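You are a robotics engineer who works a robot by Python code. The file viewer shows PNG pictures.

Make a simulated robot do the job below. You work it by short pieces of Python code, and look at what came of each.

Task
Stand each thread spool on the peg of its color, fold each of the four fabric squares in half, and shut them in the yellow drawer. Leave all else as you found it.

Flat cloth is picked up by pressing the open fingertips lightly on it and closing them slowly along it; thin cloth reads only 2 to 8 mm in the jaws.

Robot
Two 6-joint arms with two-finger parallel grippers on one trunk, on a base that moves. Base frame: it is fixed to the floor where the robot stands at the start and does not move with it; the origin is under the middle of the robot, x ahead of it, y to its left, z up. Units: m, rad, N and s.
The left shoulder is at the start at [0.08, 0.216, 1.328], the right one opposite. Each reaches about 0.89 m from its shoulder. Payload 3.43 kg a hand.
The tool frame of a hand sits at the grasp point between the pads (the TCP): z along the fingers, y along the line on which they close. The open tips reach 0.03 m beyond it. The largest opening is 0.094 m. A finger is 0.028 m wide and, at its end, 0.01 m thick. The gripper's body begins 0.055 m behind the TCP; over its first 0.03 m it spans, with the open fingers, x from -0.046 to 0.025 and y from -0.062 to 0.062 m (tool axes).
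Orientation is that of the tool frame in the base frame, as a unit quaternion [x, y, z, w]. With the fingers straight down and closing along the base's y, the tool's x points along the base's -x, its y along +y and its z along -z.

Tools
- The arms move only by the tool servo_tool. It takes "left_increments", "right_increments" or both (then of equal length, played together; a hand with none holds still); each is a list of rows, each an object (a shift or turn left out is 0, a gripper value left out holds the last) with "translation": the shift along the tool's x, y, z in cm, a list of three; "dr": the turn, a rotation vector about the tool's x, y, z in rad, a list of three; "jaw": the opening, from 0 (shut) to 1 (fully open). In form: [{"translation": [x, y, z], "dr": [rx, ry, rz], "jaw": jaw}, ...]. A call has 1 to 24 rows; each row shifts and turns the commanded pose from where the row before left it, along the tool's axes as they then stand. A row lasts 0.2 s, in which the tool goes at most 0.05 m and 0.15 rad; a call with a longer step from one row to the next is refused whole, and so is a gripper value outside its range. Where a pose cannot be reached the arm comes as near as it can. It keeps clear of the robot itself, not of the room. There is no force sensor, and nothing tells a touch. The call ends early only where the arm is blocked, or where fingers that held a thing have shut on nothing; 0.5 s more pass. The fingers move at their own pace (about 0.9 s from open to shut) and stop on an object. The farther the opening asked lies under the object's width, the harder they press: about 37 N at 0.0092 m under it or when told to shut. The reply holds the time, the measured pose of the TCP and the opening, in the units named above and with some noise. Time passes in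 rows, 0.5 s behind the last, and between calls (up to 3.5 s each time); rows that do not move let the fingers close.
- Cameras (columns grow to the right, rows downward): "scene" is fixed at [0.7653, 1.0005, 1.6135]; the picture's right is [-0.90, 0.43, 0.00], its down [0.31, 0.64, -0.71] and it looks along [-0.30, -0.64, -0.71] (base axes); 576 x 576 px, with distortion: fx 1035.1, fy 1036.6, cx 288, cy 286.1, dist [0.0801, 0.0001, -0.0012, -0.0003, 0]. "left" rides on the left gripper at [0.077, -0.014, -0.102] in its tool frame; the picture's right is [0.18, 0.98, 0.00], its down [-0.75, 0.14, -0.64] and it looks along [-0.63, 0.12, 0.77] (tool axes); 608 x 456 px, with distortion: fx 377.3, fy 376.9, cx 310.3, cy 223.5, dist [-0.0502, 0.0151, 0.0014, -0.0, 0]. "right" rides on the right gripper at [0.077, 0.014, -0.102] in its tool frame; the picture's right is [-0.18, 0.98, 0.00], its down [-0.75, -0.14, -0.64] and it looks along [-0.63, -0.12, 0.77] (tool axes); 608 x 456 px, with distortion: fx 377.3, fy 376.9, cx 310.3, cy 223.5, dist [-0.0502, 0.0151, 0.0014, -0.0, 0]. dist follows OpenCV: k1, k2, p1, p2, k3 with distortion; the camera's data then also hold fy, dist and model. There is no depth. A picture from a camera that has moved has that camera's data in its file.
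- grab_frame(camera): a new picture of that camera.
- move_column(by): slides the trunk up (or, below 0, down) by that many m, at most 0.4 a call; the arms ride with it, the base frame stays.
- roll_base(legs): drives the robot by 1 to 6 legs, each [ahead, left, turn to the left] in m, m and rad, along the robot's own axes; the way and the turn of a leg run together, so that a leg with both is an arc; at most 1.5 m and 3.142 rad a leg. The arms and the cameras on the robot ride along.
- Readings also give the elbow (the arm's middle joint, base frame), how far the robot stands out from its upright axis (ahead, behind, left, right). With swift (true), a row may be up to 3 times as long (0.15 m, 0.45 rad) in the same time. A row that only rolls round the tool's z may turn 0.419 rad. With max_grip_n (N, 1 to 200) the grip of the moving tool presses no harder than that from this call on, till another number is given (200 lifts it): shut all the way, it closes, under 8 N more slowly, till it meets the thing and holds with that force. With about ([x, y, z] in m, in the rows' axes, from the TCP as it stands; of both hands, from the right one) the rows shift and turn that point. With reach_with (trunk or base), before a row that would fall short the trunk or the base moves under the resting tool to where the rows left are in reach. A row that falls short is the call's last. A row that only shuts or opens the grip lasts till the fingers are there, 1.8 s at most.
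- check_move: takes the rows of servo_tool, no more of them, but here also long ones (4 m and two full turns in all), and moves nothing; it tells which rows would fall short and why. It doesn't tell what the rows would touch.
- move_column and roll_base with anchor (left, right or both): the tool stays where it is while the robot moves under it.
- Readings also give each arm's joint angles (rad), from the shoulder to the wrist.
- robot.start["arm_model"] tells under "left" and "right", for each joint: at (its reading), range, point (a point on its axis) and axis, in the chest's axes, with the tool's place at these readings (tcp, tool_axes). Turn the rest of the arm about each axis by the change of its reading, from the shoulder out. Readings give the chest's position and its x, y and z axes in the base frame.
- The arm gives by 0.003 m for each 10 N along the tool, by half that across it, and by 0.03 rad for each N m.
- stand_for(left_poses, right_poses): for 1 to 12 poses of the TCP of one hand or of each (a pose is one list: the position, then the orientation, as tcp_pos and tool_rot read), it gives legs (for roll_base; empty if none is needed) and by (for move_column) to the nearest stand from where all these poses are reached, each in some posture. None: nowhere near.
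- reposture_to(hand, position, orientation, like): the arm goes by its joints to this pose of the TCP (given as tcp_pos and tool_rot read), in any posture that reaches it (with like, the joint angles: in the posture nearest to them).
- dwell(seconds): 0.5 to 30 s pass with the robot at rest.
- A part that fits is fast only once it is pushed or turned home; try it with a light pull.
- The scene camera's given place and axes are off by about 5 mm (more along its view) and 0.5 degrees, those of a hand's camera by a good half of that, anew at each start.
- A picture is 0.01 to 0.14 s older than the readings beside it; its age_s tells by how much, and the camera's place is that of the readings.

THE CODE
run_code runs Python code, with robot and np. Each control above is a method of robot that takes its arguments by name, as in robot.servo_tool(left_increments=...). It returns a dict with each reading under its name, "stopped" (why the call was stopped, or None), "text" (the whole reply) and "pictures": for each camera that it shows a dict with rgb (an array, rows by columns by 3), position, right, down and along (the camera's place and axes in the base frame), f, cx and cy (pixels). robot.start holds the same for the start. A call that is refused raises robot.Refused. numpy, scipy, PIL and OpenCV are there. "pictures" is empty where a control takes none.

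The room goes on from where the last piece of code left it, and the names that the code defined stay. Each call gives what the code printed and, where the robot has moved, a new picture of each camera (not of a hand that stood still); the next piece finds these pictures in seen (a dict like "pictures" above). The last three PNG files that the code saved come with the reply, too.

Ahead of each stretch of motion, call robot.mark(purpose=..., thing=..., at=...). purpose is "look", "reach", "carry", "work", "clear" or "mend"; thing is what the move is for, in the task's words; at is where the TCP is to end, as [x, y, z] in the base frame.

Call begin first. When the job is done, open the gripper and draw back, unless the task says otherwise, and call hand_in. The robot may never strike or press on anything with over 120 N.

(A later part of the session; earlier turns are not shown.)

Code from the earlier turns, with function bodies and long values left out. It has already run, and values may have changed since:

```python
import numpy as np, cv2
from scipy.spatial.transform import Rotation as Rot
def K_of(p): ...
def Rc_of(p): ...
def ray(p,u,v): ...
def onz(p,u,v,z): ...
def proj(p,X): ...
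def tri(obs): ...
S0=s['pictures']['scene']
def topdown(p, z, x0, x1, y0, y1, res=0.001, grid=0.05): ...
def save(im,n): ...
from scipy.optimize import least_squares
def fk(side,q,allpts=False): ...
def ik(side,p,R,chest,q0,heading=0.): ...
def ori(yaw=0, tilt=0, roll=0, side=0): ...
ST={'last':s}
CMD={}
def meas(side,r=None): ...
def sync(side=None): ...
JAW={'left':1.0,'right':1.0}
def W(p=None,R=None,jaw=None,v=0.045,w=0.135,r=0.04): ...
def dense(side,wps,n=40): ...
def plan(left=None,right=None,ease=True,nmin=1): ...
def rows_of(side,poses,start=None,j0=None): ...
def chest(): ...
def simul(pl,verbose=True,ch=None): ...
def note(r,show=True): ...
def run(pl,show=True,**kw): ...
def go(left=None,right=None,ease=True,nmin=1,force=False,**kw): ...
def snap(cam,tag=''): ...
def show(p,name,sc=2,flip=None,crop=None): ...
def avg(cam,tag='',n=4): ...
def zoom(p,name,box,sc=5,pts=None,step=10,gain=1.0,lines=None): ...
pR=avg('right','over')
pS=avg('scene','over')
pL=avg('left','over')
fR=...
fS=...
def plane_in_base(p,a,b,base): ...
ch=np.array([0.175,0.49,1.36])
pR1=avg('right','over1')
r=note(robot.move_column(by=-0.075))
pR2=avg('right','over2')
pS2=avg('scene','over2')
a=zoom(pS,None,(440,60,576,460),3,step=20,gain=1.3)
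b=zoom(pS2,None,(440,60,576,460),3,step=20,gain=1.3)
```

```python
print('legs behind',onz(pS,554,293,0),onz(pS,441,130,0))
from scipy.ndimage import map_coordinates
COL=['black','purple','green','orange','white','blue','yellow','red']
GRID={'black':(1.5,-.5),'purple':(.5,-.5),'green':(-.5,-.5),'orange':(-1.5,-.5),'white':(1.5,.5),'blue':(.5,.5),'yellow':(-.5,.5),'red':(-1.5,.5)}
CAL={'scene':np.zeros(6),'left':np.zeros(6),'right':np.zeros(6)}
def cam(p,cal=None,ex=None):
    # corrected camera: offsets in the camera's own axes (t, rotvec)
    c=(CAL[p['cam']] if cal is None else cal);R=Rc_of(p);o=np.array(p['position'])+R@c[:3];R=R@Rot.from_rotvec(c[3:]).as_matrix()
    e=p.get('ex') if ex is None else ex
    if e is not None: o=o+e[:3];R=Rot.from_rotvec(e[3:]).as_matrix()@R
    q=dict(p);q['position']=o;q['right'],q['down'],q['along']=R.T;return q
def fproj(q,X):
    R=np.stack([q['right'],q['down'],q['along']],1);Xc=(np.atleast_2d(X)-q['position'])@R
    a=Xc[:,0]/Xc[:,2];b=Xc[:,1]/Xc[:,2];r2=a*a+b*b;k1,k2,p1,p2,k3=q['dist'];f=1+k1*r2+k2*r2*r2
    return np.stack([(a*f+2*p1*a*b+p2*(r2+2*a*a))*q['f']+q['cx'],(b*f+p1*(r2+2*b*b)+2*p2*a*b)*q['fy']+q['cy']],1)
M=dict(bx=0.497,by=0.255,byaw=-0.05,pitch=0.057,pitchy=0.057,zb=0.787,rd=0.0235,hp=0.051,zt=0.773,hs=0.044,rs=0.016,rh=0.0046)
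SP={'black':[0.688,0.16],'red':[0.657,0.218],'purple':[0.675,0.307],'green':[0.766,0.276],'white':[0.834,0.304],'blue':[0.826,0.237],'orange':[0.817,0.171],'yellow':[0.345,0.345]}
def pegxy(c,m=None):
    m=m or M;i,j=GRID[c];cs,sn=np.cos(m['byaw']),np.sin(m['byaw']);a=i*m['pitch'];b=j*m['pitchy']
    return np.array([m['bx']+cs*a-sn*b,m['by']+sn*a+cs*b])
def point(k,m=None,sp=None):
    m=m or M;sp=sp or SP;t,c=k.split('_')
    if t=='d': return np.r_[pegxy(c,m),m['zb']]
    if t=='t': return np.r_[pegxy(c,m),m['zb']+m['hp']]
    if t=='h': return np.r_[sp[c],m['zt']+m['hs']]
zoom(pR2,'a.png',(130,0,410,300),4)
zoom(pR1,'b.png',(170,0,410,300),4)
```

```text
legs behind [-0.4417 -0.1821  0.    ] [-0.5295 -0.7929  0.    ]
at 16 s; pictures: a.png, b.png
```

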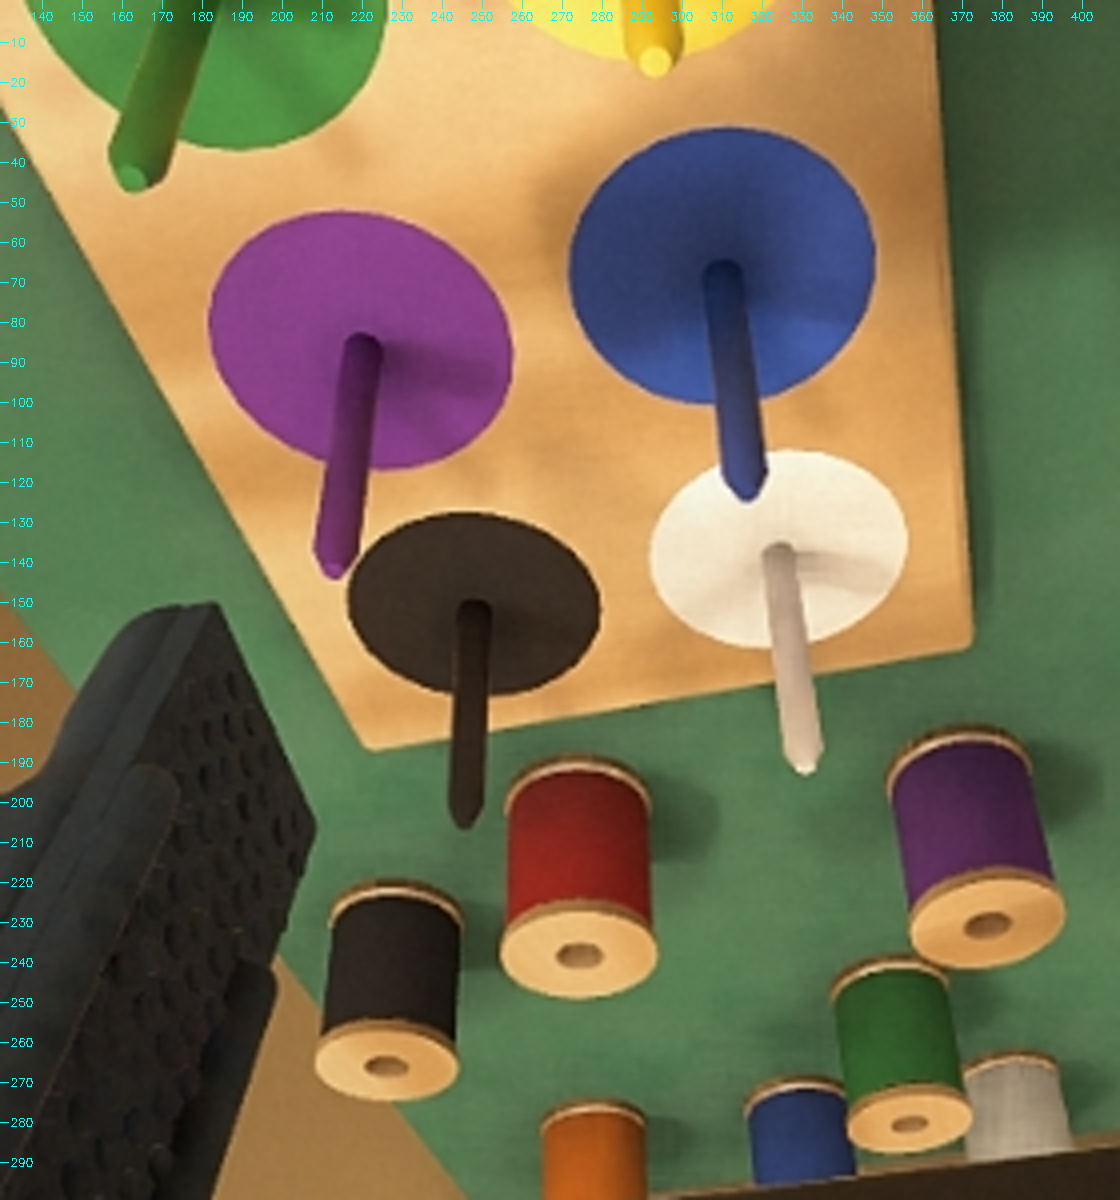

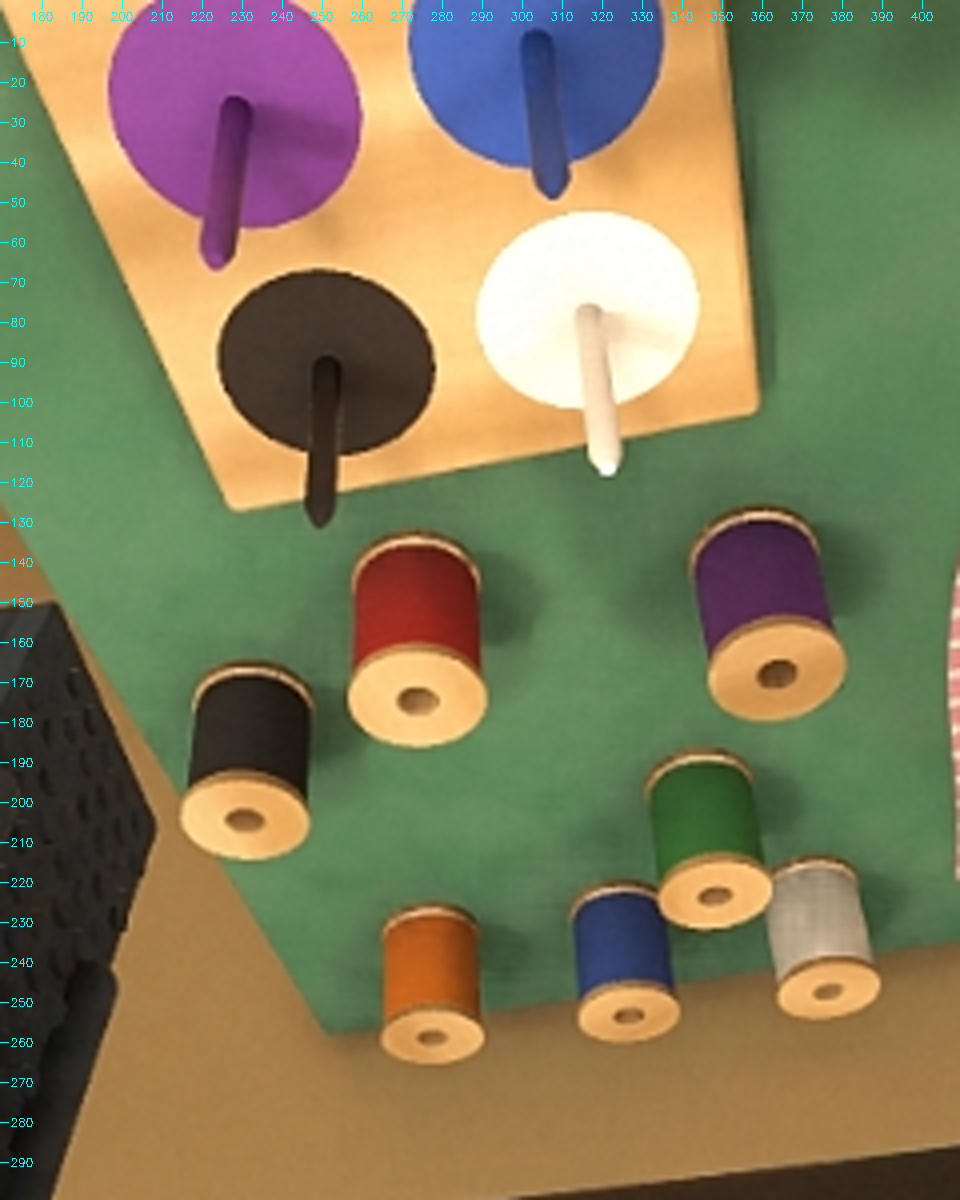

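```python
pR['pts']={k:v for k,v in fR.items() if k[0] in 'ht'};pS['pts']={k:v for k,v in fS.items() if k[0] in 'ht'}
pR['pts'].update({'t_white':(328.9,144.8),'t_black':(262.4,156.3),'t_blue':(318.1,85.8),'t_purple':(240.9,101.3),'t_green':(210.9,24.8)})
pR2['pts']={'h_black':(226.1,266.4),'h_red':(274.4,238.6),'h_purple':(376.6,230.9),'h_green':(357.1,280.9),'t_green':(162.9,44.6),'t_yellow':(293.4,15.1),'t_purple':(213.1,142.4),'t_blue':(316.1,123.1),'t_black':(245.9,205.6),'t_white':(330.9,191.6)}
pR1['pts']={'h_black':(230.6,204.6),'h_red':(274.1,174.9),'h_purple':(363.9,168.1),'h_green':(348.4,223.4),'h_white':(376.6,247.4),'h_blue':(326.9,253.6),'h_orange':(277.6,258.9),'t_purple':(223.9,65.6),'t_blue':(307.9,47.6),'t_black':(249.4,130.1),'t_white':(321.4,116.9)}
def circ(k,m,sp):
    t,c=k.split('_')
    if t=='d': return np.r_[pegxy(c,m),m['zb']],m['rd']
    if t=='h': return np.r_[sp[c],m['zt']+m['hs']],m['rh']
    if t=='s': return np.r_[sp[c],m['zt']+m['hs']],m['rs']
    if t=='b': return np.r_[sp[c],m['zt']],m['rs']
def find_edges(p,q,C,r,angs,srch=2.0,thr=8,ax=None):
    e1,e2=(np.array([1.,0,0]),np.array([0,1.,0])) if ax is None else ax
    pt=lambda a:C+r*(np.cos(a)[:,None]*e1+np.sin(a)[:,None]*e2)
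    uv=fproj(q,pt(angs));t=fproj(q,pt(angs+1e-3))-uv;t/=np.linalg.norm(t,axis=1)[:,None];n=np.stack([t[:,1],-t[:,0]],1)
    im=p.setdefault('_f',p['rgb'].astype(np.float32));H,Wd=im.shape[:2];ss=np.arange(-srch-1,srch+1.01,0.1);out=[]
    for a,u,nn in zip(angs,uv,n):
        if not(4<u[0]<Wd-5 and 4<u[1]<H-5): continue
        P=u+ss[:,None]*nn;v=np.stack([map_coordinates(im[...,c],[P[:,1],P[:,0]],order=1) for c in range(3)],1)
        g=np.linalg.norm(v[10:]-v[:-10],axis=1);sm=(ss[10:]+ss[:-10])/2;i=np.argmax(g)
        if g[i]<thr or i in(0,len(g)-1): continue
        w=np.clip(g-0.6*g[i],0,None)*(np.abs(sm-sm[i])<1.2);out.append(np.r_[a,u+nn*(w@sm/w.sum()),nn])
    return np.array(out).reshape(-1,5)
def edges_for(p,keys,srch=2.0):
    q=cam(p);p['edg']={}
    for k in keys:
        C,r=circ(k,M,SP);a0=np.arctan2(*(C-q['position'])[[1,0]])
        angs={'d':np.linspace(0,2*np.pi,40,endpoint=False),'h':np.linspace(0,2*np.pi,16,endpoint=False),'s':a0+np.linspace(-1.5,1.5,20),'b':a0+np.pi+np.linspace(-1.0,1.0,12)}[k[0]]
        e=find_edges(p,q,C,r,angs,srch if k[0]!='h' else min(srch,1.5))
        if len(e)>3: p['edg'][k]=e
MK=list(M);SK=list(SP)
def bundle(pics,cams=('scene','right'),tips=None,verbose=True):
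    def unpack(x):
        m=dict(zip(MK,x[:len(MK)]));i=len(MK);sp={k:x[i+2*j:i+2*j+2] for j,k in enumerate(SK)};i+=2*len(SK)
        cal={k:x[i+6*j:i+6*j+6] for j,k in enumerate(cams)};i+=6*len(cams);return m,sp,cal,x[i:].reshape(-1,6)
    x0=np.r_[[M[k] for k in MK],np.concatenate([SP[k] for k in SK]),np.concatenate([CAL[k] for k in cams]),np.concatenate([p.get('ex',np.zeros(6)) for p in pics])]
    def res(x,parts=False):
        m,sp,cal,ex=unpack(x);out=[];pr=[]
        for p,e in zip(pics,ex):
            q=cam(p,cal[p['cam']],e);o=[]
            for k,uv in p.get('pts',{}).items(): o.append((fproj(q,point(k,m,sp))[0]-uv)/0.6)
            for k,E in p.get('edg',{}).items():
                C,r=circ(k,m,sp);uv=fproj(q,C+r*np.stack([np.cos(E[:,0]),np.sin(E[:,0]),0*E[:,0]],1));o.append(((uv-E[:,1:3])*E[:,3:5]).sum(1)/(0.5 if k[0]=='d' else 0.9))
            out.append(np.concatenate(o) if o else np.zeros(0))
            sg=p.get('sg',(0.0005,0.0015)) if p['cam']!='scene' else (1e-5,1e-5)
            pr.append(np.r_[e[:3]/sg[0],e[3:]/sg[1]])
        for k in cams: pr.append(cal[k]/(np.array([.005,.005,.01,.009,.009,.009]) if k=='scene' else np.array([.003,.003,.004,.005,.005,.005])))
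        pr.append((x-x0)[:len(MK)+2*len(SK)]/0.05)
        if tips:
            for p,X,uv,sg in tips: pr.append((fproj(cam(p,cal[p['cam']],np.zeros(6)),X)[0]-uv)/sg)
        if parts: return out
        o=np.concatenate(out);o=np.sign(o)*np.sqrt(2*np.log1p(o*o/2)*1.0)
        return np.r_[o,np.concatenate(pr)]
    r=least_squares(res,x0,x_scale=1e-3);m,sp,cal,ex=unpack(r.x);M.update(m);SP.update({k:np.array(v) for k,v in sp.items()});CAL.update(cal)
    for p,e in zip(pics,ex): p['ex']=e.copy()
    if verbose:
        sd=np.sqrt(np.diag(np.linalg.inv(r.jac.T@r.jac)))
        print({k:(round(float(M[k]),4),round(float(s_*1000),1)) for k,s_ in zip(MK,sd)});print({k:v.round(4).tolist() for k,v in SP.items()})
        for k in cams: print(k,(CAL[k]*1000).round(1))
        for p,o in zip(pics,res(r.x,True)): print(p['cam'],p['tag'],len(o),'med',np.median(np.abs(o)).round(2),'ex',(p['ex']*1000).round(1))
def overlay(p,name,box,sc=4,keys=None):
    q=cam(p);a=np.linspace(0,2*np.pi,40);L=[]
    for k in (keys or p['edg']):
        C,r=circ(k,M,SP);L.append(fproj(q,C+r*np.stack([np.cos(a),np.sin(a),0*a],1)))
    return zoom(p,name,box,sc,pts=[fproj(q,point('t_'+c))[0] for c in COL],lines=L,step=20)
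pR['sg']=(0.002,0.002);pR1['sg']=(0.0007,0.0015)
for X in [(0.014,-0.047,0.03),(-0.014,-0.047,0.03),(0.014,0.047,0.03),(-0.014,0.047,0.03)]: print(fproj(cam(pR2),pR2['tcp']+pR2['Rt']@X))
BP=[pS,pR,pR1,pR2]
bundle(BP)
VIS={id(pS):['d_'+c for c in COL]+[t+'_'+c for t in 'hsb' for c in('black','red','purple','yellow')],
 id(pR):['d_'+c for c in('black','white','blue','purple','green')]+[t+'_'+c for t in 'hsb' for c in COL if c!='yellow'],
 id(pR1):['d_'+c for c in('black','white','blue','purple')]+[t+'_'+c for t in 'hsb' for c in COL if c!='yellow'],
 id(pR2):['d_'+c for c in('black','white','blue','purple','green','yellow')]+[t+'_'+c for t in 'hsb' for c in('black','red','purple','green')]}
for srch in(4,2.5,1.5):
    for p in BP: edges_for(p,VIS[id(p)],srch)
    bundle(BP,verbose=srch==1.5)
overlay(pR2,'a.png',(130,0,410,300));overlay(pS,'b.png',(0,230,410,440),3)
```

```text
[[187.1595 153.146 ]]
[[211.2717 207.7746]]
[[427.5694 112.4085]]
[[426.9079 175.2893]]
{'bx': (0.4895, 3.4), 'by': (0.2588, 3.1), 'byaw': (-0.0603, 4.7), 'pitch': (0.056, 0.5), 'pitchy': (0.0558, 0.6), 'zb': (0.7927, 35.4), 'rd': (0.0235, 50.0), 'hp': (0.0567, 35.4), 'zt': (0.7776, 35.4), 'hs': (0.0486, 35.4), 'rs': (0.016, 50.0), 'rh': (0.0046, 50.0)}
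{'black': [0.6774, 0.1637], 'red': [0.6478, 0.2209], 'purple': [0.6649, 0.3061], 'green': [0.7517, 0.2774], 'white': [0.8161, 0.3041], 'blue': [0.809, 0.24], 'orange': [0.8004, 0.1762], 'yellow': [0.3394, 0.344]}
scene [ 0.9 -2.  -3.   7.8 -0.2 10.8]
right [ 0.2 -0.2  1.9  1.6  0.9 -1.5]
scene over 24 med 0.14 ex [-0. -0.  0. -0. -0. -0.]
right over 24 med 0.13 ex [-0.1 -0.1  0.2 -0.1  0.2  0.2]
right over1 22 med 0.15 ex [-0.3 -0.  -0.  -0.  -0.1  0. ]
right over2 20 med 0.11 ex [ 0.2  0.  -0.   0.   0.1  0. ]
{'bx': (0.4894, 3.2), 'by': (0.2583, 2.9), 'byaw': (-0.06, 3.9), 'pitch': (0.056, 0.4), 'pitchy': (0.0561, 0.4), 'zb': (0.7989, 3.6), 'rd': (0.0229, 0.2), 'hp': (0.05, 0.4), 'zt': (0.7876, 3.7), 'hs': (0.0382, 0.3), 'rs': (0.0165, 0.2), 'rh': (0.0049, 0.1)}
{'black': [0.6774, 0.1631], 'red': [0.6477, 0.2203], 'purple': [0.6649, 0.3055], 'green': [0.7515, 0.2767], 'white': [0.8146, 0.3036], 'blue': [0.8082, 0.2394], 'orange': [0.7996, 0.1758], 'yellow': [0.3392, 0.3442]}
scene [ 2.1 -2.6 -3.3  7.1 -1.3 11.6]
right [ 0.3 -0.2  2.1  2.7 -0.8 -1.9]
scene over 521 med 0.2 ex [-0. -0.  0. -0. -0. -0.]
right over 528 med 0.19 ex [-0.  -0.1  0.3 -0.   0.7  0.1]
right over1 483 med 0.19 ex [ 0.1 -0.  -0.1  0.1  0.1 -0. ]
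right over2 387 med 0.16 ex [-0.   0.   0.  -0.2 -0.2  0. ]
at 16 s; pictures: a.png, b.png
```

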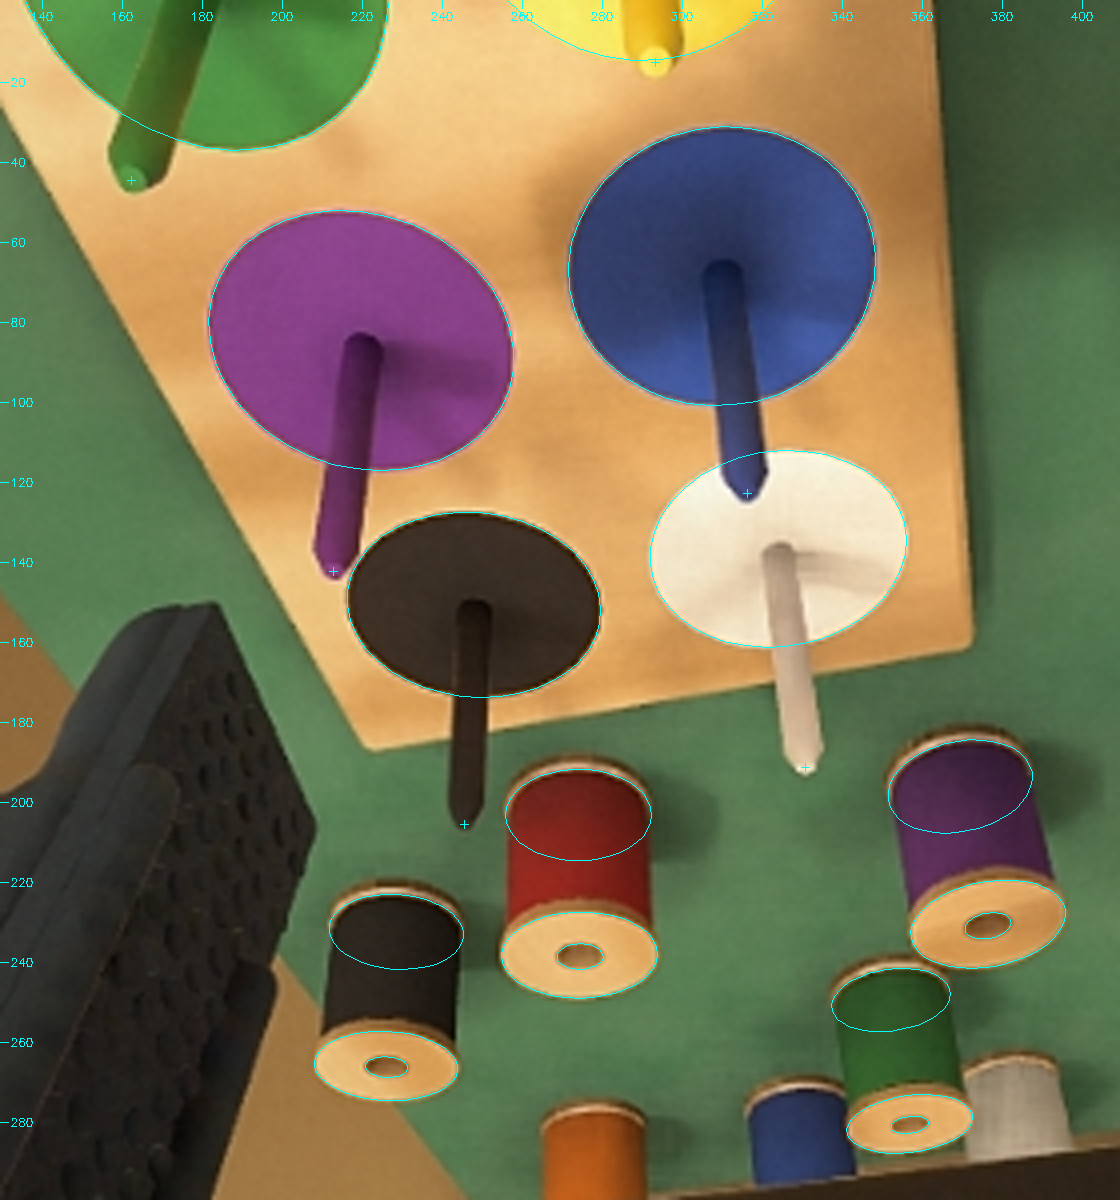

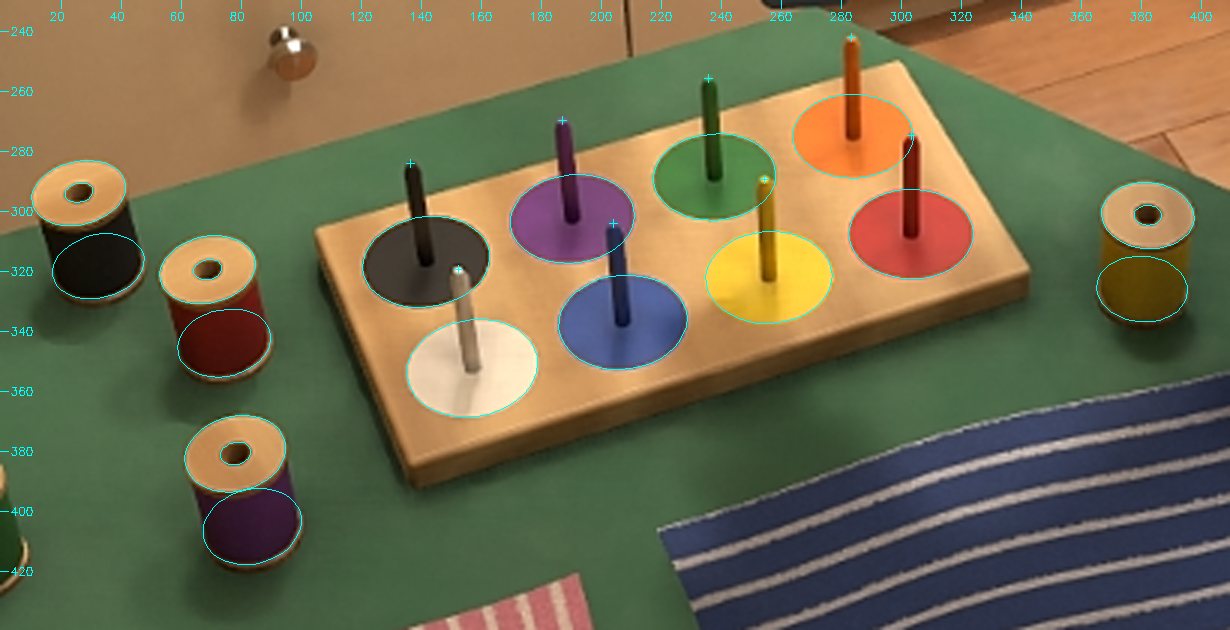

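```python
a=zoom(pR2,None,(420,90,608,290),4,step=20,gain=1.8);b=zoom(pR2,None,(40,140,228,340),4,step=20,gain=1.8)
save(np.hstack([b,a]),'a.png')
def in_tool(p,u,v,axis,val):
    q=cam(p,ex=np.zeros(6));o,d=ray(q,u,v);o=p['Rt'].T@(o-p['tcp']);d=p['Rt'].T@d;return o+d*(val-o[axis])/d[axis]
for uv,y in [((183.5,150.5),-.047),((208,206.5),-.047),((444,106),.047),((442,172),.047)]: print(uv,in_tool(pR2,*uv,1,y))
```

```text
(183.5, 150.5) [ 0.0156 -0.047   0.0297]
(208, 206.5) [-0.0121 -0.047   0.0294]
(444, 106) [0.0243 0.047  0.0116]
(442, 172) [0.0004 0.047  0.0109]
at 16 s; pictures: a.png
```

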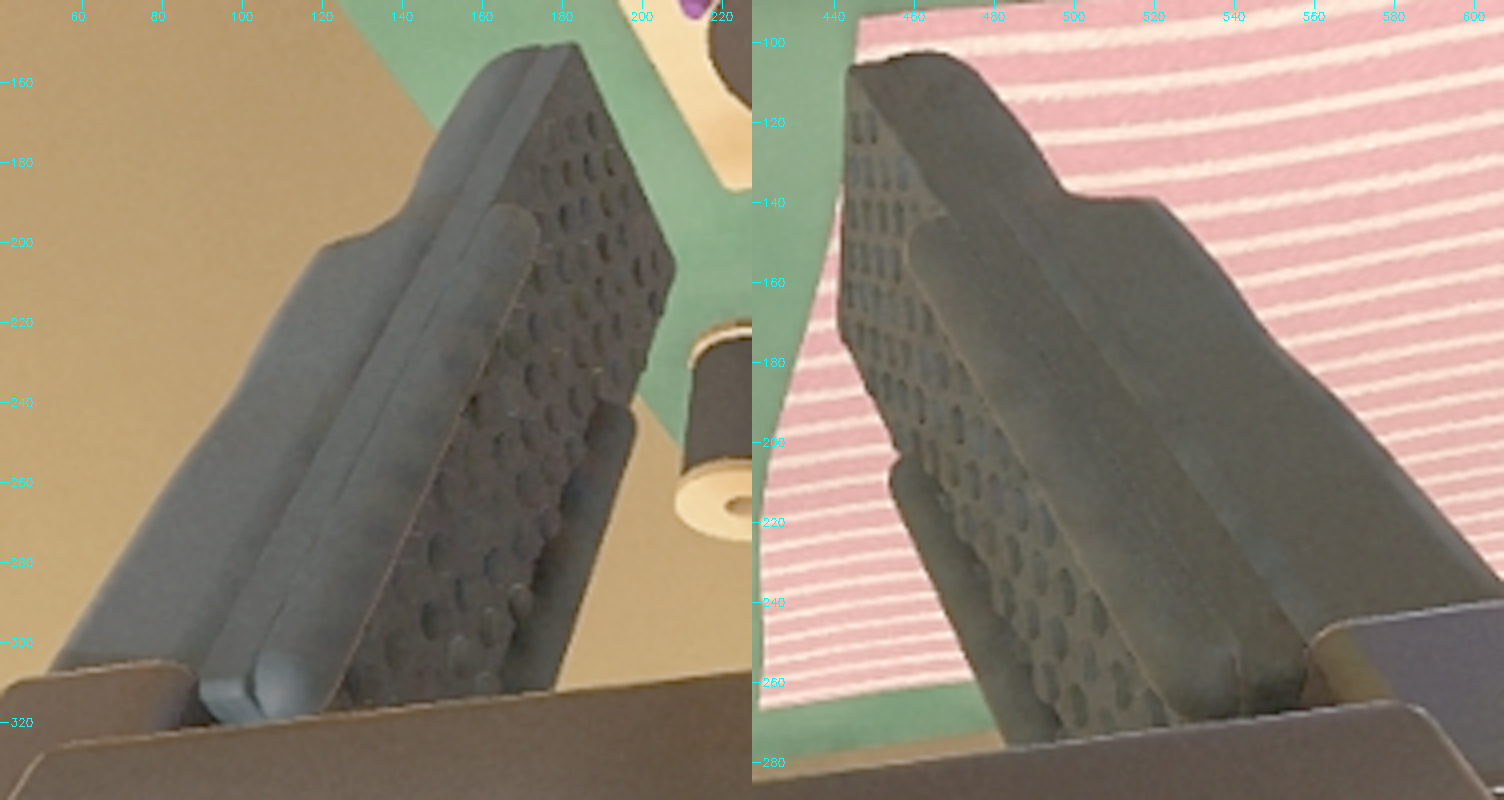

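```python
for uv in [(444,106),(470,104),(497,137),(521,140),(547,172),(606,232),(459,152),(464,143)]: print('B',uv,in_tool(pR2,*uv,0,0.0155))
for uv in [(183.5,150.5),(164,154),(139,193),(120,201),(95,241),(53,305),(174,198)]: print('A',uv,in_tool(pR2,*uv,0,0.0155))
```

```text
B (444, 106) [0.0155 0.0524 0.0303]
B (470, 104) [0.0155 0.0611 0.0286]
B (497, 137) [0.0155 0.061  0.0032]
B (521, 140) [ 0.0155  0.0666 -0.0005]
B (547, 172) [ 0.0155  0.0659 -0.018 ]
B (606, 232) [ 0.0155  0.067  -0.0419]
B (459, 152) [ 0.0155  0.048  -0.0021]
B (464, 143) [0.0155 0.0509 0.0026]
A (183.5, 150.5) [ 0.0155 -0.0471  0.0298]
A (164, 154) [ 0.0155 -0.0553  0.0298]
A (139, 193) [ 0.0155 -0.0559  0.0034]
A (120, 201) [ 0.0155 -0.0617  0.0003]
A (95, 241) [ 0.0155 -0.0613 -0.0197]
A (53, 305) [ 0.0155 -0.0617 -0.0431]
A (174, 198) [ 0.0155 -0.0411 -0.0032]
at 16 s; pictures: none, as the robot has not moved
```

```python
TIPS=[(pR2,pR2['tcp']+pR2['Rt']@np.array(X),np.array(uv),1.0) for X,uv in [((0.0138,-0.0497,0.03),(183.5,150.5)),((-0.0138,-0.0497,0.03),(208,206.5)),((0.0138,0.0497,0.03),(444,106)),((-0.0138,0.0497,0.03),(442,172))]]
bundle(BP,tips=TIPS)
TH=-3.5;RS=ori(TH,22);FW=np.array([np.cos(np.radians(TH)),np.sin(np.radians(TH)),0]);LF=np.array([-FW[1],FW[0],0]);UP=np.array([0,0,1.])
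def grasp_of(c): return np.r_[SP[c],M['zt']+M['hs']+0.002]-0.005*FW
g=grasp_of('yellow');print(g)
pl=plan(right=[W(g+0.075*UP-0.0*FW,RS,0.6),W(g+0.045*UP,RS,0.6)]);simul(pl)
print(robot.check_move(right_increments=rows_of('right',pl['right']+[(g,RS,0.6)]))['text'])
for c in COL:
    print(c,ik('right',grasp_of(c),RS,*[chest()[0],ST['last']['right_joint angles'],-0.0625])[1]<1e-4,ik('right',np.r_[pegxy(c),0.905],RS,chest()[0],ST['last']['right_joint angles'],-0.0625)[1]<1e-4)
```

```text
{'bx': (0.491, 1.0), 'by': (0.2556, 0.6), 'byaw': (-0.06, 3.1), 'pitch': (0.0561, 0.4), 'pitchy': (0.0561, 0.4), 'zb': (0.7987, 1.9), 'rd': (0.0229, 0.2), 'hp': (0.05, 0.4), 'zt': (0.7874, 2.0), 'hs': (0.0382, 0.3), 'rs': (0.0165, 0.1), 'rh': (0.0049, 0.1)}
{'black': [0.6792, 0.1603], 'red': [0.6495, 0.2176], 'purple': [0.6666, 0.3028], 'green': [0.7533, 0.274], 'white': [0.8164, 0.3009], 'blue': [0.81, 0.2367], 'orange': [0.8015, 0.173], 'yellow': [0.3408, 0.3416]}
scene [-0.1 -3.6 -2.7  7.3 -1.6 11.6]
right [-2.   1.2  3.8  2.9 -1.  -2. ]
scene over 521 med 0.2 ex [-0. -0.  0. -0. -0. -0.]
right over 528 med 0.19 ex [-0.  -0.   0.4 -0.   0.7  0.1]
right over1 483 med 0.19 ex [ 0.1 -0.  -0.1  0.1  0.1  0.1]
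right over2 387 med 0.17 ex [-0.   0.   0.  -0.2 -0.2  0.1]
[0.3358 0.3419 0.8276]
right rows 6 err 0.0000 margin 0.053 jump 0.37 q [-1.04 -0.79  0.    2.42 -0.33 -1.43  1.05]
right hand would fall short: row 5 (row 5: the arm would meet the robot's body; short by 0.011 m and 0.0 rad; no clear posture reaches the last pose from here; it does with the base 0.071 m ahead and 0.071 to the left; it does with the tool turned by [0.175, 0.175, 0.07] rad about the base axes; with reach_with the robot looks for a place from which the rows are in reach)
black True True
purple True True
green True True
orange True True
white True True
blue True True
yellow True True
red True True
at 16 s; pictures: scene
```

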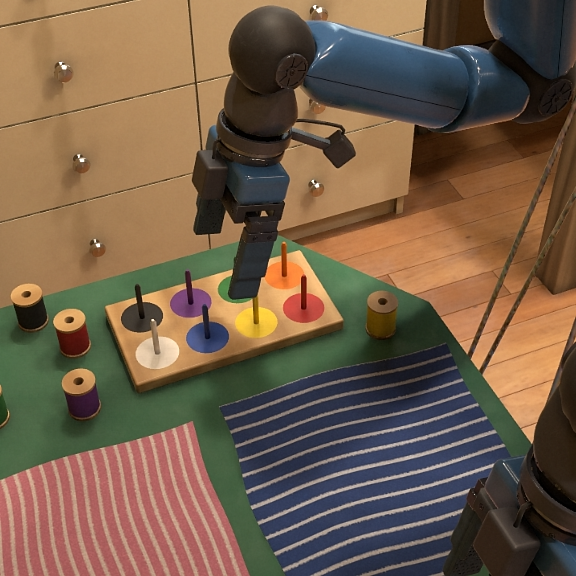

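```python
def chk(pl):
    args={sd+'_increments':rows_of(sd,v[:24]) for sd,v in pl.items()};t=robot.check_move(**args)['text'];return t
for tl in (14,10,5):
    R=ori(TH,tl);g=np.r_[SP['yellow'],0.828]-0.012*np.tan(np.radians(tl))*FW
    top=np.r_[pegxy('yellow'),0.90]
    pl=plan(right=[W(g+0.07*UP,R,0.6),W(g,R,0.6,r=0),W(g+0.075*UP),W(top)]);simul(pl);print(tl,chk(pl))
for c in('red','orange'):
    top=np.r_[pegxy(c),0.90]-0.005*FW
    pl=plan(right=[W(top,RS,0.6),W(top-0.06*UP)]);simul(pl);print(c,chk(pl))
```

```text
right rows 11 err 0.0000 margin 0.072 jump 0.24 q [-0.13 -0.39  0.    2.34 -0.03 -1.72  0.12]
14 right hand would fall short: row 5 (row 5: the arm would meet the robot's body; short by 0.02 m and 0.0 rad; another posture of the arm reaches the last pose; with reach_with the robot looks for a place from which the rows are in reach)
right rows 11 err 0.0000 margin 0.081 jump 0.21 q [-0.13 -0.34  0.    2.32 -0.02 -1.81  0.12]
10 right hand would fall short: row 5 (row 5: the arm would meet the robot's body; short by 0.013 m and 0.0 rad; another posture of the arm reaches the last pose; with reach_with the robot looks for a place from which the rows are in reach)
right rows 11 err 0.0000 margin 0.091 jump 0.17 q [-0.12 -0.28  0.    2.29 -0.01 -1.92  0.11]
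5 every row is in reach
right rows 5 err 0.0000 margin 0.127 jump 0.20 q [-0.23 -0.68  0.    2.28 -0.09 -1.22  0.24]
red every row is in reach
right rows 5 err 0.0000 margin 0.122 jump 0.19 q [ 0.24 -0.68  0.    2.28  0.1  -1.23 -0.26]
orange right hand would fall short: row 4 (row 4: the arm would meet the robot's body; short by 0.008 m and 0.0 rad; the last pose is in reach with the trunk moved by 0.1 m; with reach_with the robot looks for a place from which the rows are in reach)
at 16 s; pictures: scene
```

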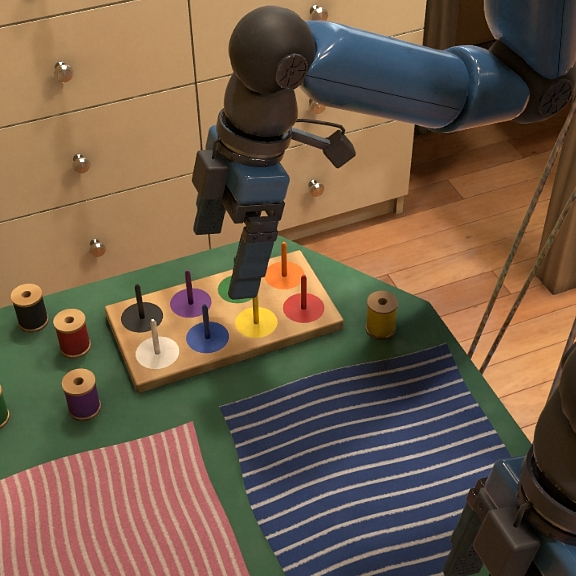

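```python
TILT={'yellow':5}
def ztop(): return M['zt']+M['hs']
def grasp_of(c,yaw=TH):
    tl=TILT.get(c,22);fw=np.array([np.cos(np.radians(yaw)),np.sin(np.radians(yaw)),0])
    return np.r_[SP[c],ztop()+0.002]-0.012*np.tan(np.radians(tl))*fw,ori(yaw,tl)
g,R=grasp_of('yellow')
robot.mark(purpose='reach',thing='yellow thread spool',at=g.tolist())
sync()
go(right=[W(g+0.075*UP,R,0.62),W(g+0.043*UP,R,0.62)])
pY=avg('right','preyellow');pSY=avg('scene','preyellow')
overlay(pY,'a.png',(130,0,490,300),3,keys=['s_yellow','h_yellow','b_yellow']+['d_'+c for c in COL])
```

```text
right t 17.5 tcp [0.3392 0.3413 0.87  ] off mm [-0.5 -0.4 -0.6] rot off [0.    0.001 0.005] gap 0.058
at 18 s; pictures: scene, right, a.png
```

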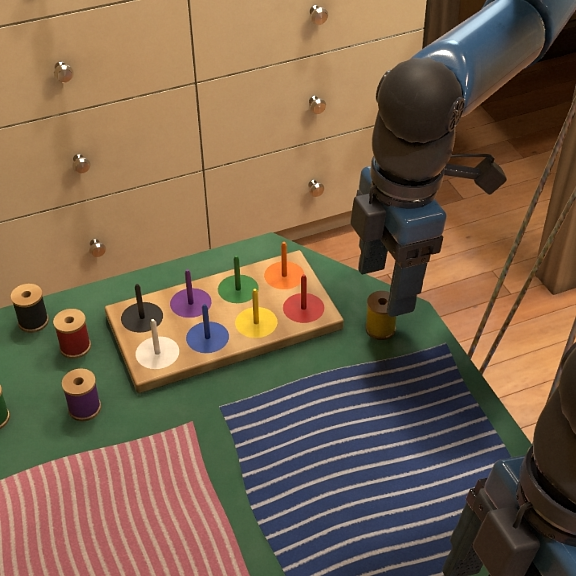

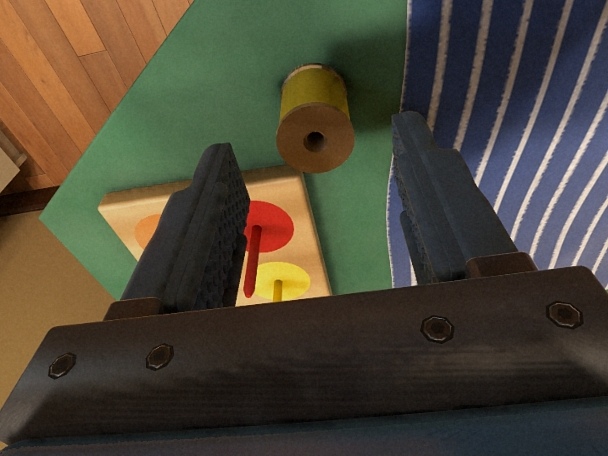

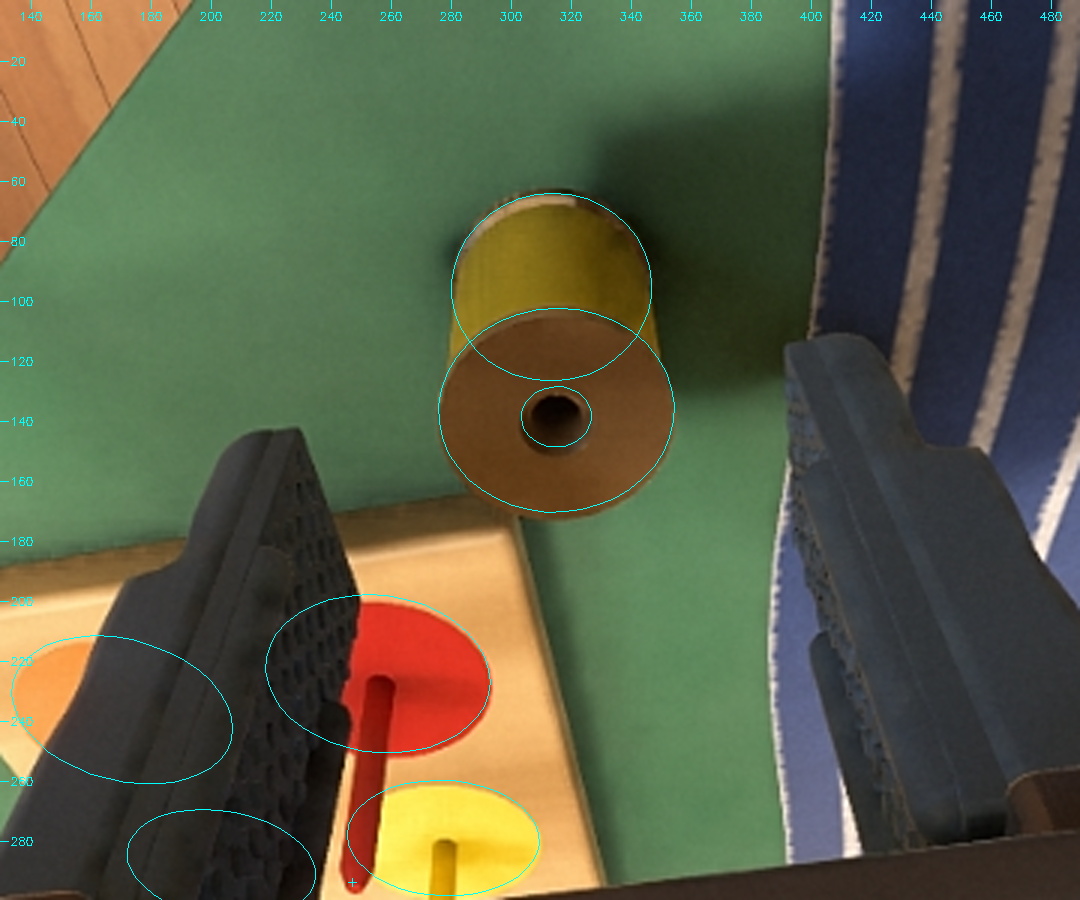

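```python
M.update(tz=0.028,thw=0.0138,tpo=0.001);MK=list(M)
TIPO=[(pR2,0.094,[(183.5,150.5),(208,206.5),(444,106),(442,172)]),(pY,0.0583,[(229.3,142.3),(249.5,199.5),(391.3,114.0),None])]
def bundle(pics,cams=('scene','right'),verbose=True):
    def unpack(x):
        m=dict(zip(MK,x[:len(MK)]));i=len(MK);sp={k:x[i+2*j:i+2*j+2] for j,k in enumerate(SK)};i+=2*len(SK)
        cal={k:x[i+6*j:i+6*j+6] for j,k in enumerate(cams)};i+=6*len(cams);return m,sp,cal,x[i:].reshape(-1,6)
    x0=np.r_[[M[k] for k in MK],np.concatenate([SP[k] for k in SK]),np.concatenate([CAL[k] for k in cams]),np.concatenate([p.get('ex',np.zeros(6)) for p in pics])]
    def res(x,parts=False):
        m,sp,cal,ex=unpack(x);out=[];pr=[]
        for p,e in zip(pics,ex):
            q=cam(p,cal[p['cam']],e);o=[]
            for k,uv in p.get('pts',{}).items(): o.append((fproj(q,point(k,m,sp))[0]-uv)/0.6)
            for k,E in p.get('edg',{}).items():
                C,r=circ(k,m,sp);uv=fproj(q,C+r*np.stack([np.cos(E[:,0]),np.sin(E[:,0]),0*E[:,0]],1));o.append(((uv-E[:,1:3])*E[:,3:5]).sum(1)/(0.5 if k[0]=='d' else 0.9))
            out.append(np.concatenate(o) if o else np.zeros(0))
            sg=p.get('sg',(0.0005,0.0015)) if p['cam']!='scene' else (1e-5,1e-5)
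            pr.append(np.r_[e[:3]/sg[0],e[3:]/sg[1]])
        for k in cams: pr.append(cal[k]/(np.array([.005,.005,.01,.009,.009,.009]) if k=='scene' else np.array([.003,.003,.004,.005,.005,.005])))
        pr.append((x-x0)[:len(MK)+2*len(SK)]/0.05);pr.append([(m['tz']-0.03)/0.003])
        for p,gap,uvs in TIPO:
            if p['cam'] not in cams: continue
            q=cam(p,cal[p['cam']],np.zeros(6));y=gap/2+m['tpo']
            for X,uv in zip([(m['thw'],-y,m['tz']),(-m['thw'],-y,m['tz']),(m['thw'],y,m['tz']),(-m['thw'],y,m['tz'])],uvs):
                if uv is not None: pr.append((fproj(q,p['tcp']+p['Rt']@np.array(X))[0]-uv)/1.0)
        if parts: return out
        o=np.concatenate(out);o=np.sign(o)*np.sqrt(2*np.log1p(o*o/2)*1.0)
        return np.r_[o,np.concatenate(pr)]
    r=least_squares(res,x0,x_scale=1e-3,max_nfev=25);m,sp,cal,ex=unpack(r.x);M.update(m);SP.update({k:np.array(v) for k,v in sp.items()});CAL.update(cal)
    for p,e in zip(pics,ex): p['ex']=e.copy()
    if verbose:
        sd=np.sqrt(np.diag(np.linalg.inv(r.jac.T@r.jac)))
        print({k:(round(float(M[k]),4),round(float(s_*1000),1)) for k,s_ in zip(MK,sd)});print({k:v.round(4).tolist() for k,v in SP.items()})
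        for k in cams: print(k,(CAL[k]*1000).round(1))
        for p,o in zip(pics,res(r.x,True)): print(p['cam'],p['tag'],len(o),'med',np.median(np.abs(o)).round(2),'ex',(p['ex']*1000).round(1))
pY['pts']={'h_yellow':(314.7,141.2),'t_red':(247.6,295.2)};BP.append(pY)
for srch in(3.5,1.5):
    edges_for(pY,['s_yellow','h_yellow','d_red','d_yellow'],srch)
    for k,lim in(('d_red',252),('d_yellow',262)):
        E=pY['edg'][k];pY['edg'][k]=E[(E[:,1]>lim)&(E[:,2]<294)]
    bundle(BP,verbose=srch==1.5)
overlay(pY,'a.png',(130,0,490,300),3,keys=['s_yellow','h_yellow','b_yellow']+['d_'+c for c in COL])
```

```text
{'bx': (0.4942, 1.6), 'by': (0.2552, 0.5), 'byaw': (-0.06, 2.5), 'pitch': (0.0559, 0.2), 'pitchy': (0.056, 0.2), 'zb': (0.7971, 2.6), 'rd': (0.0228, 0.1), 'hp': (0.0498, 0.3), 'zt': (0.7857, 2.7), 'hs': (0.0381, 0.2), 'rs': (0.0164, 0.1), 'rh': (0.0049, 0.1), 'tz': (0.0284, 2.2), 'thw': (0.0135, 0.2), 'tpo': (0.0007, 0.6)}
{'black': [0.6819, 0.1601], 'red': [0.6523, 0.2172], 'purple': [0.6694, 0.3023], 'green': [0.7558, 0.2735], 'white': [0.8187, 0.3003], 'blue': [0.8124, 0.2363], 'orange': [0.8038, 0.1728], 'yellow': [0.3443, 0.3406]}
scene [-3.  -2.3  1.1  6.7 -2.  11.3]
right [-1.8  1.3  8.1  2.8 -1.5 -1.9]
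scene over 521 med 0.19 ex [ 0. -0.  0. -0. -0. -0.]
right over 528 med 0.19 ex [ 0.1 -0.   0.1 -0.   0.7  0.4]
right over1 483 med 0.2 ex [ 0.2  0.  -0.3  0.2  0.2  0.3]
right over2 387 med 0.17 ex [ 0.   0.   0.  -0.1 -0.2  0.4]
right preyellow 76 med 0.18 ex [-0.2 -0.   0.1 -0.2  0.1 -0.6]
at 18 s; pictures: a.png
```

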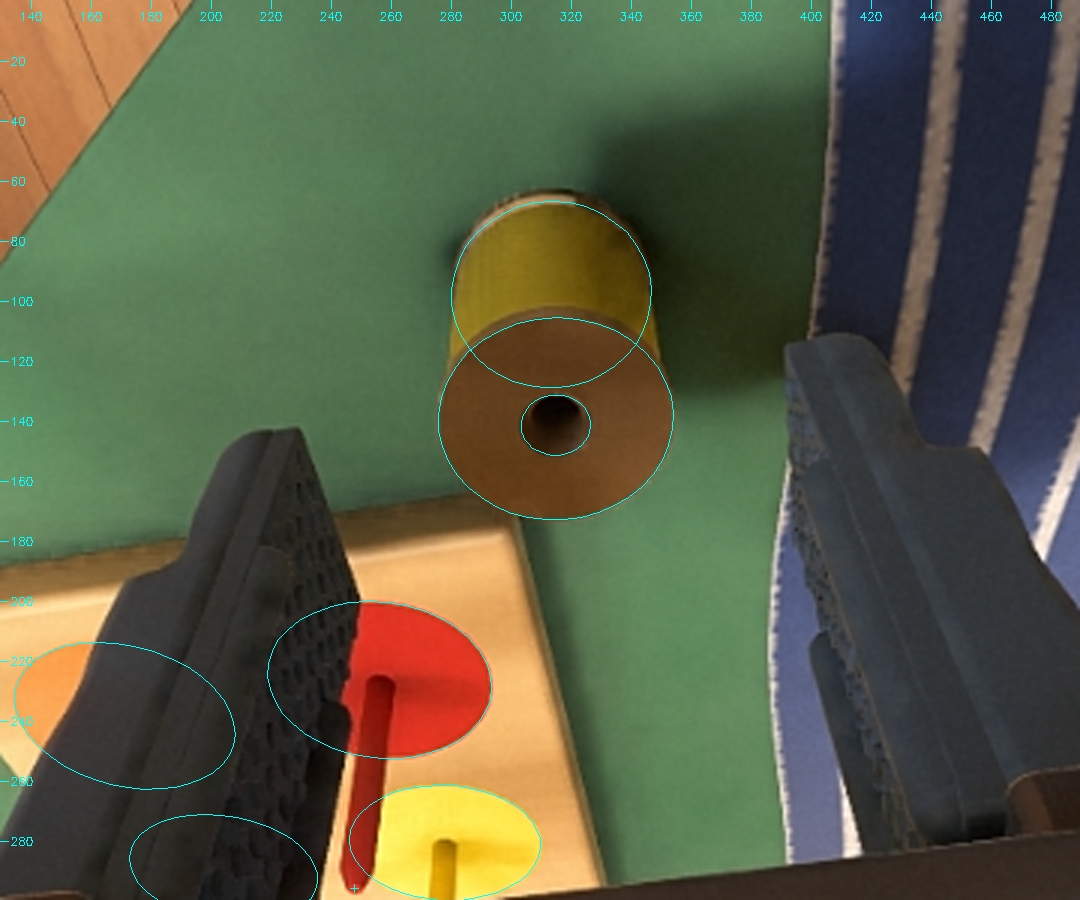

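```python
def jaw_rows(side,j,n=1,**kw):
    r=note(robot.servo_tool(**{side+'_increments':[{'jaw':j}]*n},**kw));JAW[side]=j;return r
def fit_top(p,C0,srch=(6,3,1.5),upv=None):
    q=cam(p);C=np.array(C0,float)
    for sr in srch:
        a0=np.arctan2(*(C-q['position'])[[1,0]])
        Es=[(find_edges(p,q,C,M['rs'],a0+np.linspace(-0.9,0.9,20),sr,thr=5),M['rs']),(find_edges(p,q,C,M['rh'],np.linspace(0,2*np.pi,24,endpoint=False),min(sr,5),thr=5),M['rh'])]
        def res(x):
            o=[]
            for E,r in Es:
                if len(E): o.append(((fproj(q,x+r*np.stack([np.cos(E[:,0]),np.sin(E[:,0]),0*E[:,0]],1))-E[:,1:3])*E[:,3:5]).sum(1))
            return np.r_[np.concatenate(o),(x[2]-C0[2])/0.0002]
        r=least_squares(res,C,loss='cauchy',f_scale=0.7,x_scale=1e-3);C=r.x
    return C,float(np.median(np.abs(r.fun)))
def draw_spool(p,C,name=None,box=(130,0,490,300),sc=3,extra=None):
    q=cam(p);a=np.linspace(0,2*np.pi,40);ring=lambda C,r:fproj(q,C+r*np.stack([np.cos(a),np.sin(a),0*a],1))
    L=[ring(C,M['rs']),ring(C,M['rh']),ring(C-UP*M['hs'],M['rs'])]+[ring(*circ('d_'+c,M,SP)) for c in (extra or [])]
    return zoom(p,name,box,sc,lines=L,pts=[fproj(q,point('t_'+c))[0] for c in (extra or [])],step=20,gain=1.2)
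ZT=M['zt']-0.004
g,R=grasp_of('yellow');sync('right')
go(right=[W(g,R,v=0.025)])
r=jaw_rows('right',0.0,max_grip_n=15);print(r['right_finger_gap'],r['right_tcp_pos'])
pG=avg('right','grip_yellow',2)
C,e=fit_top(pG,np.r_[SP['yellow'],ztop()]);print(C,e,C-pG['tcp'],pG['Rt'].T@(C-pG['tcp']))
draw_spool(pG,C,'a.png')
```

```text
right t 18.6 tcp [0.3434 0.3411 0.8255] off mm [ 0.1  0.4 -0.3] rot off [ 0.001  0.003 -0.001] gap 0.058
0.031 [0.3437, 0.3409, 0.8259]
[0.3449 0.3406 0.8238] 0.2973975646613266 [ 0.0012 -0.0003 -0.0021] [-0.0011 -0.0002  0.0022]
at 21 s; pictures: scene, right, a.png
```

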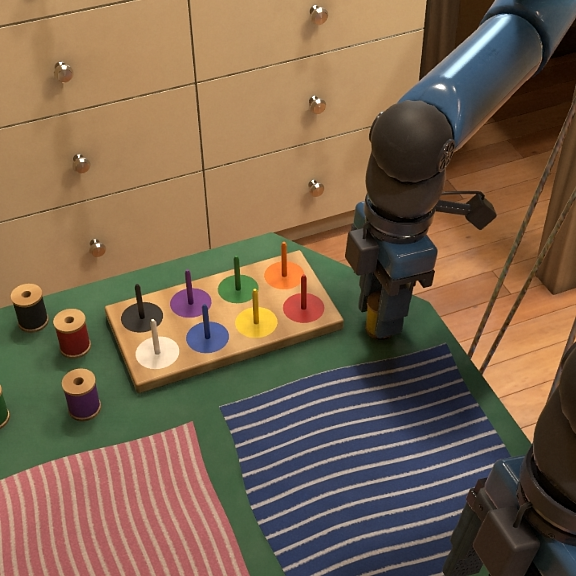

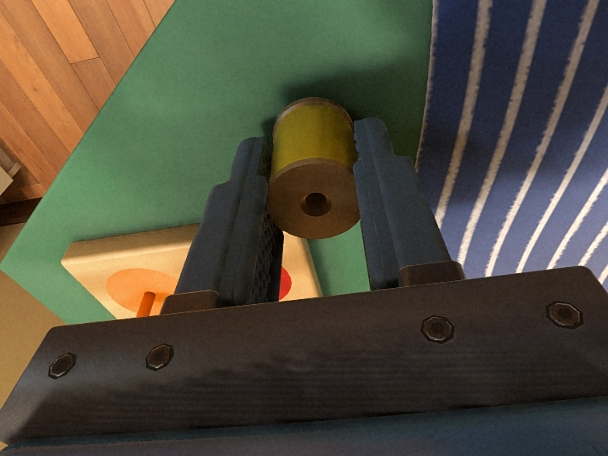

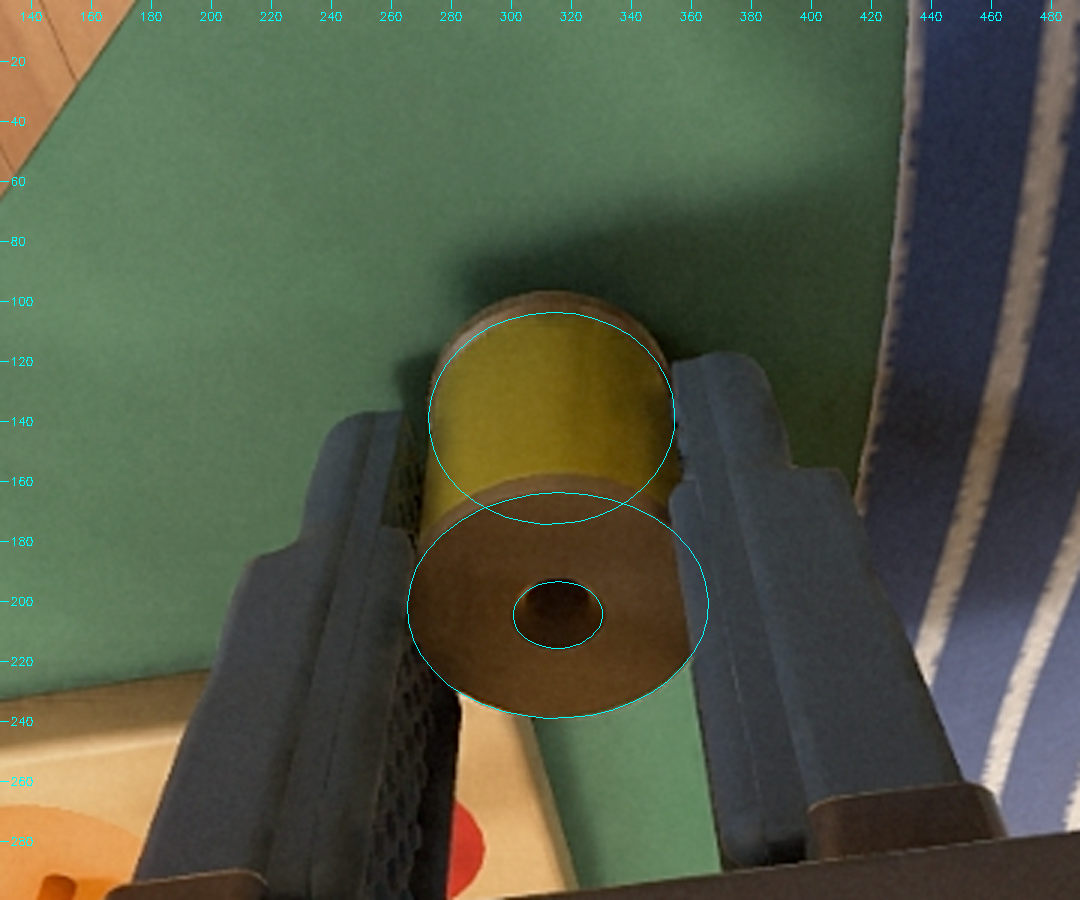

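```python
HS=0.042
def hover_of(c,Ct,R,clear=0.007): return np.r_[pegxy(c),M['zb']+M['hp']+clear+HS]-R@Ct
def locate(p,cols,srch=(4,2,1.5),excl=None):
    # shift of the board (x,y,z) seen in this picture against the model
    q=cam(p);d=np.zeros(3)
    for sr in srch:
        Es={c:find_edges(p,q,circ('d_'+c,M,SP)[0]+d,M['rd'],np.linspace(0,2*np.pi,60,endpoint=False),sr,thr=12) for c in cols}
        def res(x):
            o=[((fproj(q,circ('d_'+c,M,SP)[0]+x+M['rd']*np.stack([np.cos(E[:,0]),np.sin(E[:,0]),0*E[:,0]],1))-E[:,1:3])*E[:,3:5]).sum(1) for c,E in Es.items() if len(E)]
            return np.r_[np.concatenate(o),x[2]/0.0002]
        r=least_squares(res,d,loss='cauchy',f_scale=0.5,x_scale=1e-3);d=r.x
    return d,int((np.abs(r.fun)<0.5).sum()),len(r.fun)
Ct=pG['Rt'].T@(C-pG['tcp'])
h=hover_of('yellow',Ct,R);print(h)
robot.mark(purpose='carry',thing='yellow thread spool to the yellow peg',at=(h-0.056*UP).tolist())
p0=CMD['right'][0]
go(right=[W(np.r_[p0[:2],h[2]+0.006],r=0.025),W(h)])
pH=avg('right','hover_yellow',2);pHs=avg('scene','hover_yellow',2)
C2,e=fit_top(pH,pH['tcp']+pH['Rt']@Ct);d,n,N=locate(pH,['yellow','green','red','orange','purple'])
print('top',C2,e,'board shift',d*1000,n,N,'err mm',(C2[:2]-pegxy('yellow')-d[:2])*1000)
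draw_spool(pH,C2,'a.png',extra=COL);draw_spool(pHs,C2,'b.png',(180,180,330,360),5,extra=['yellow'])
```

```text
[0.4668 0.2851 0.898 ]
right t 22.4 tcp [0.4668 0.2848 0.8985] off mm [-0.  -0.3  0.5] rot off [-0.001  0.003 -0.001] gap 0.031
top [0.4681 0.2843 0.8964] 0.3071270263984535 board shift [ 0.0231 -0.094  -0.0012] 154 159 err mm [ 0.0521 -0.4   ]
at 22 s; pictures: scene, right, a.png, b.png
```

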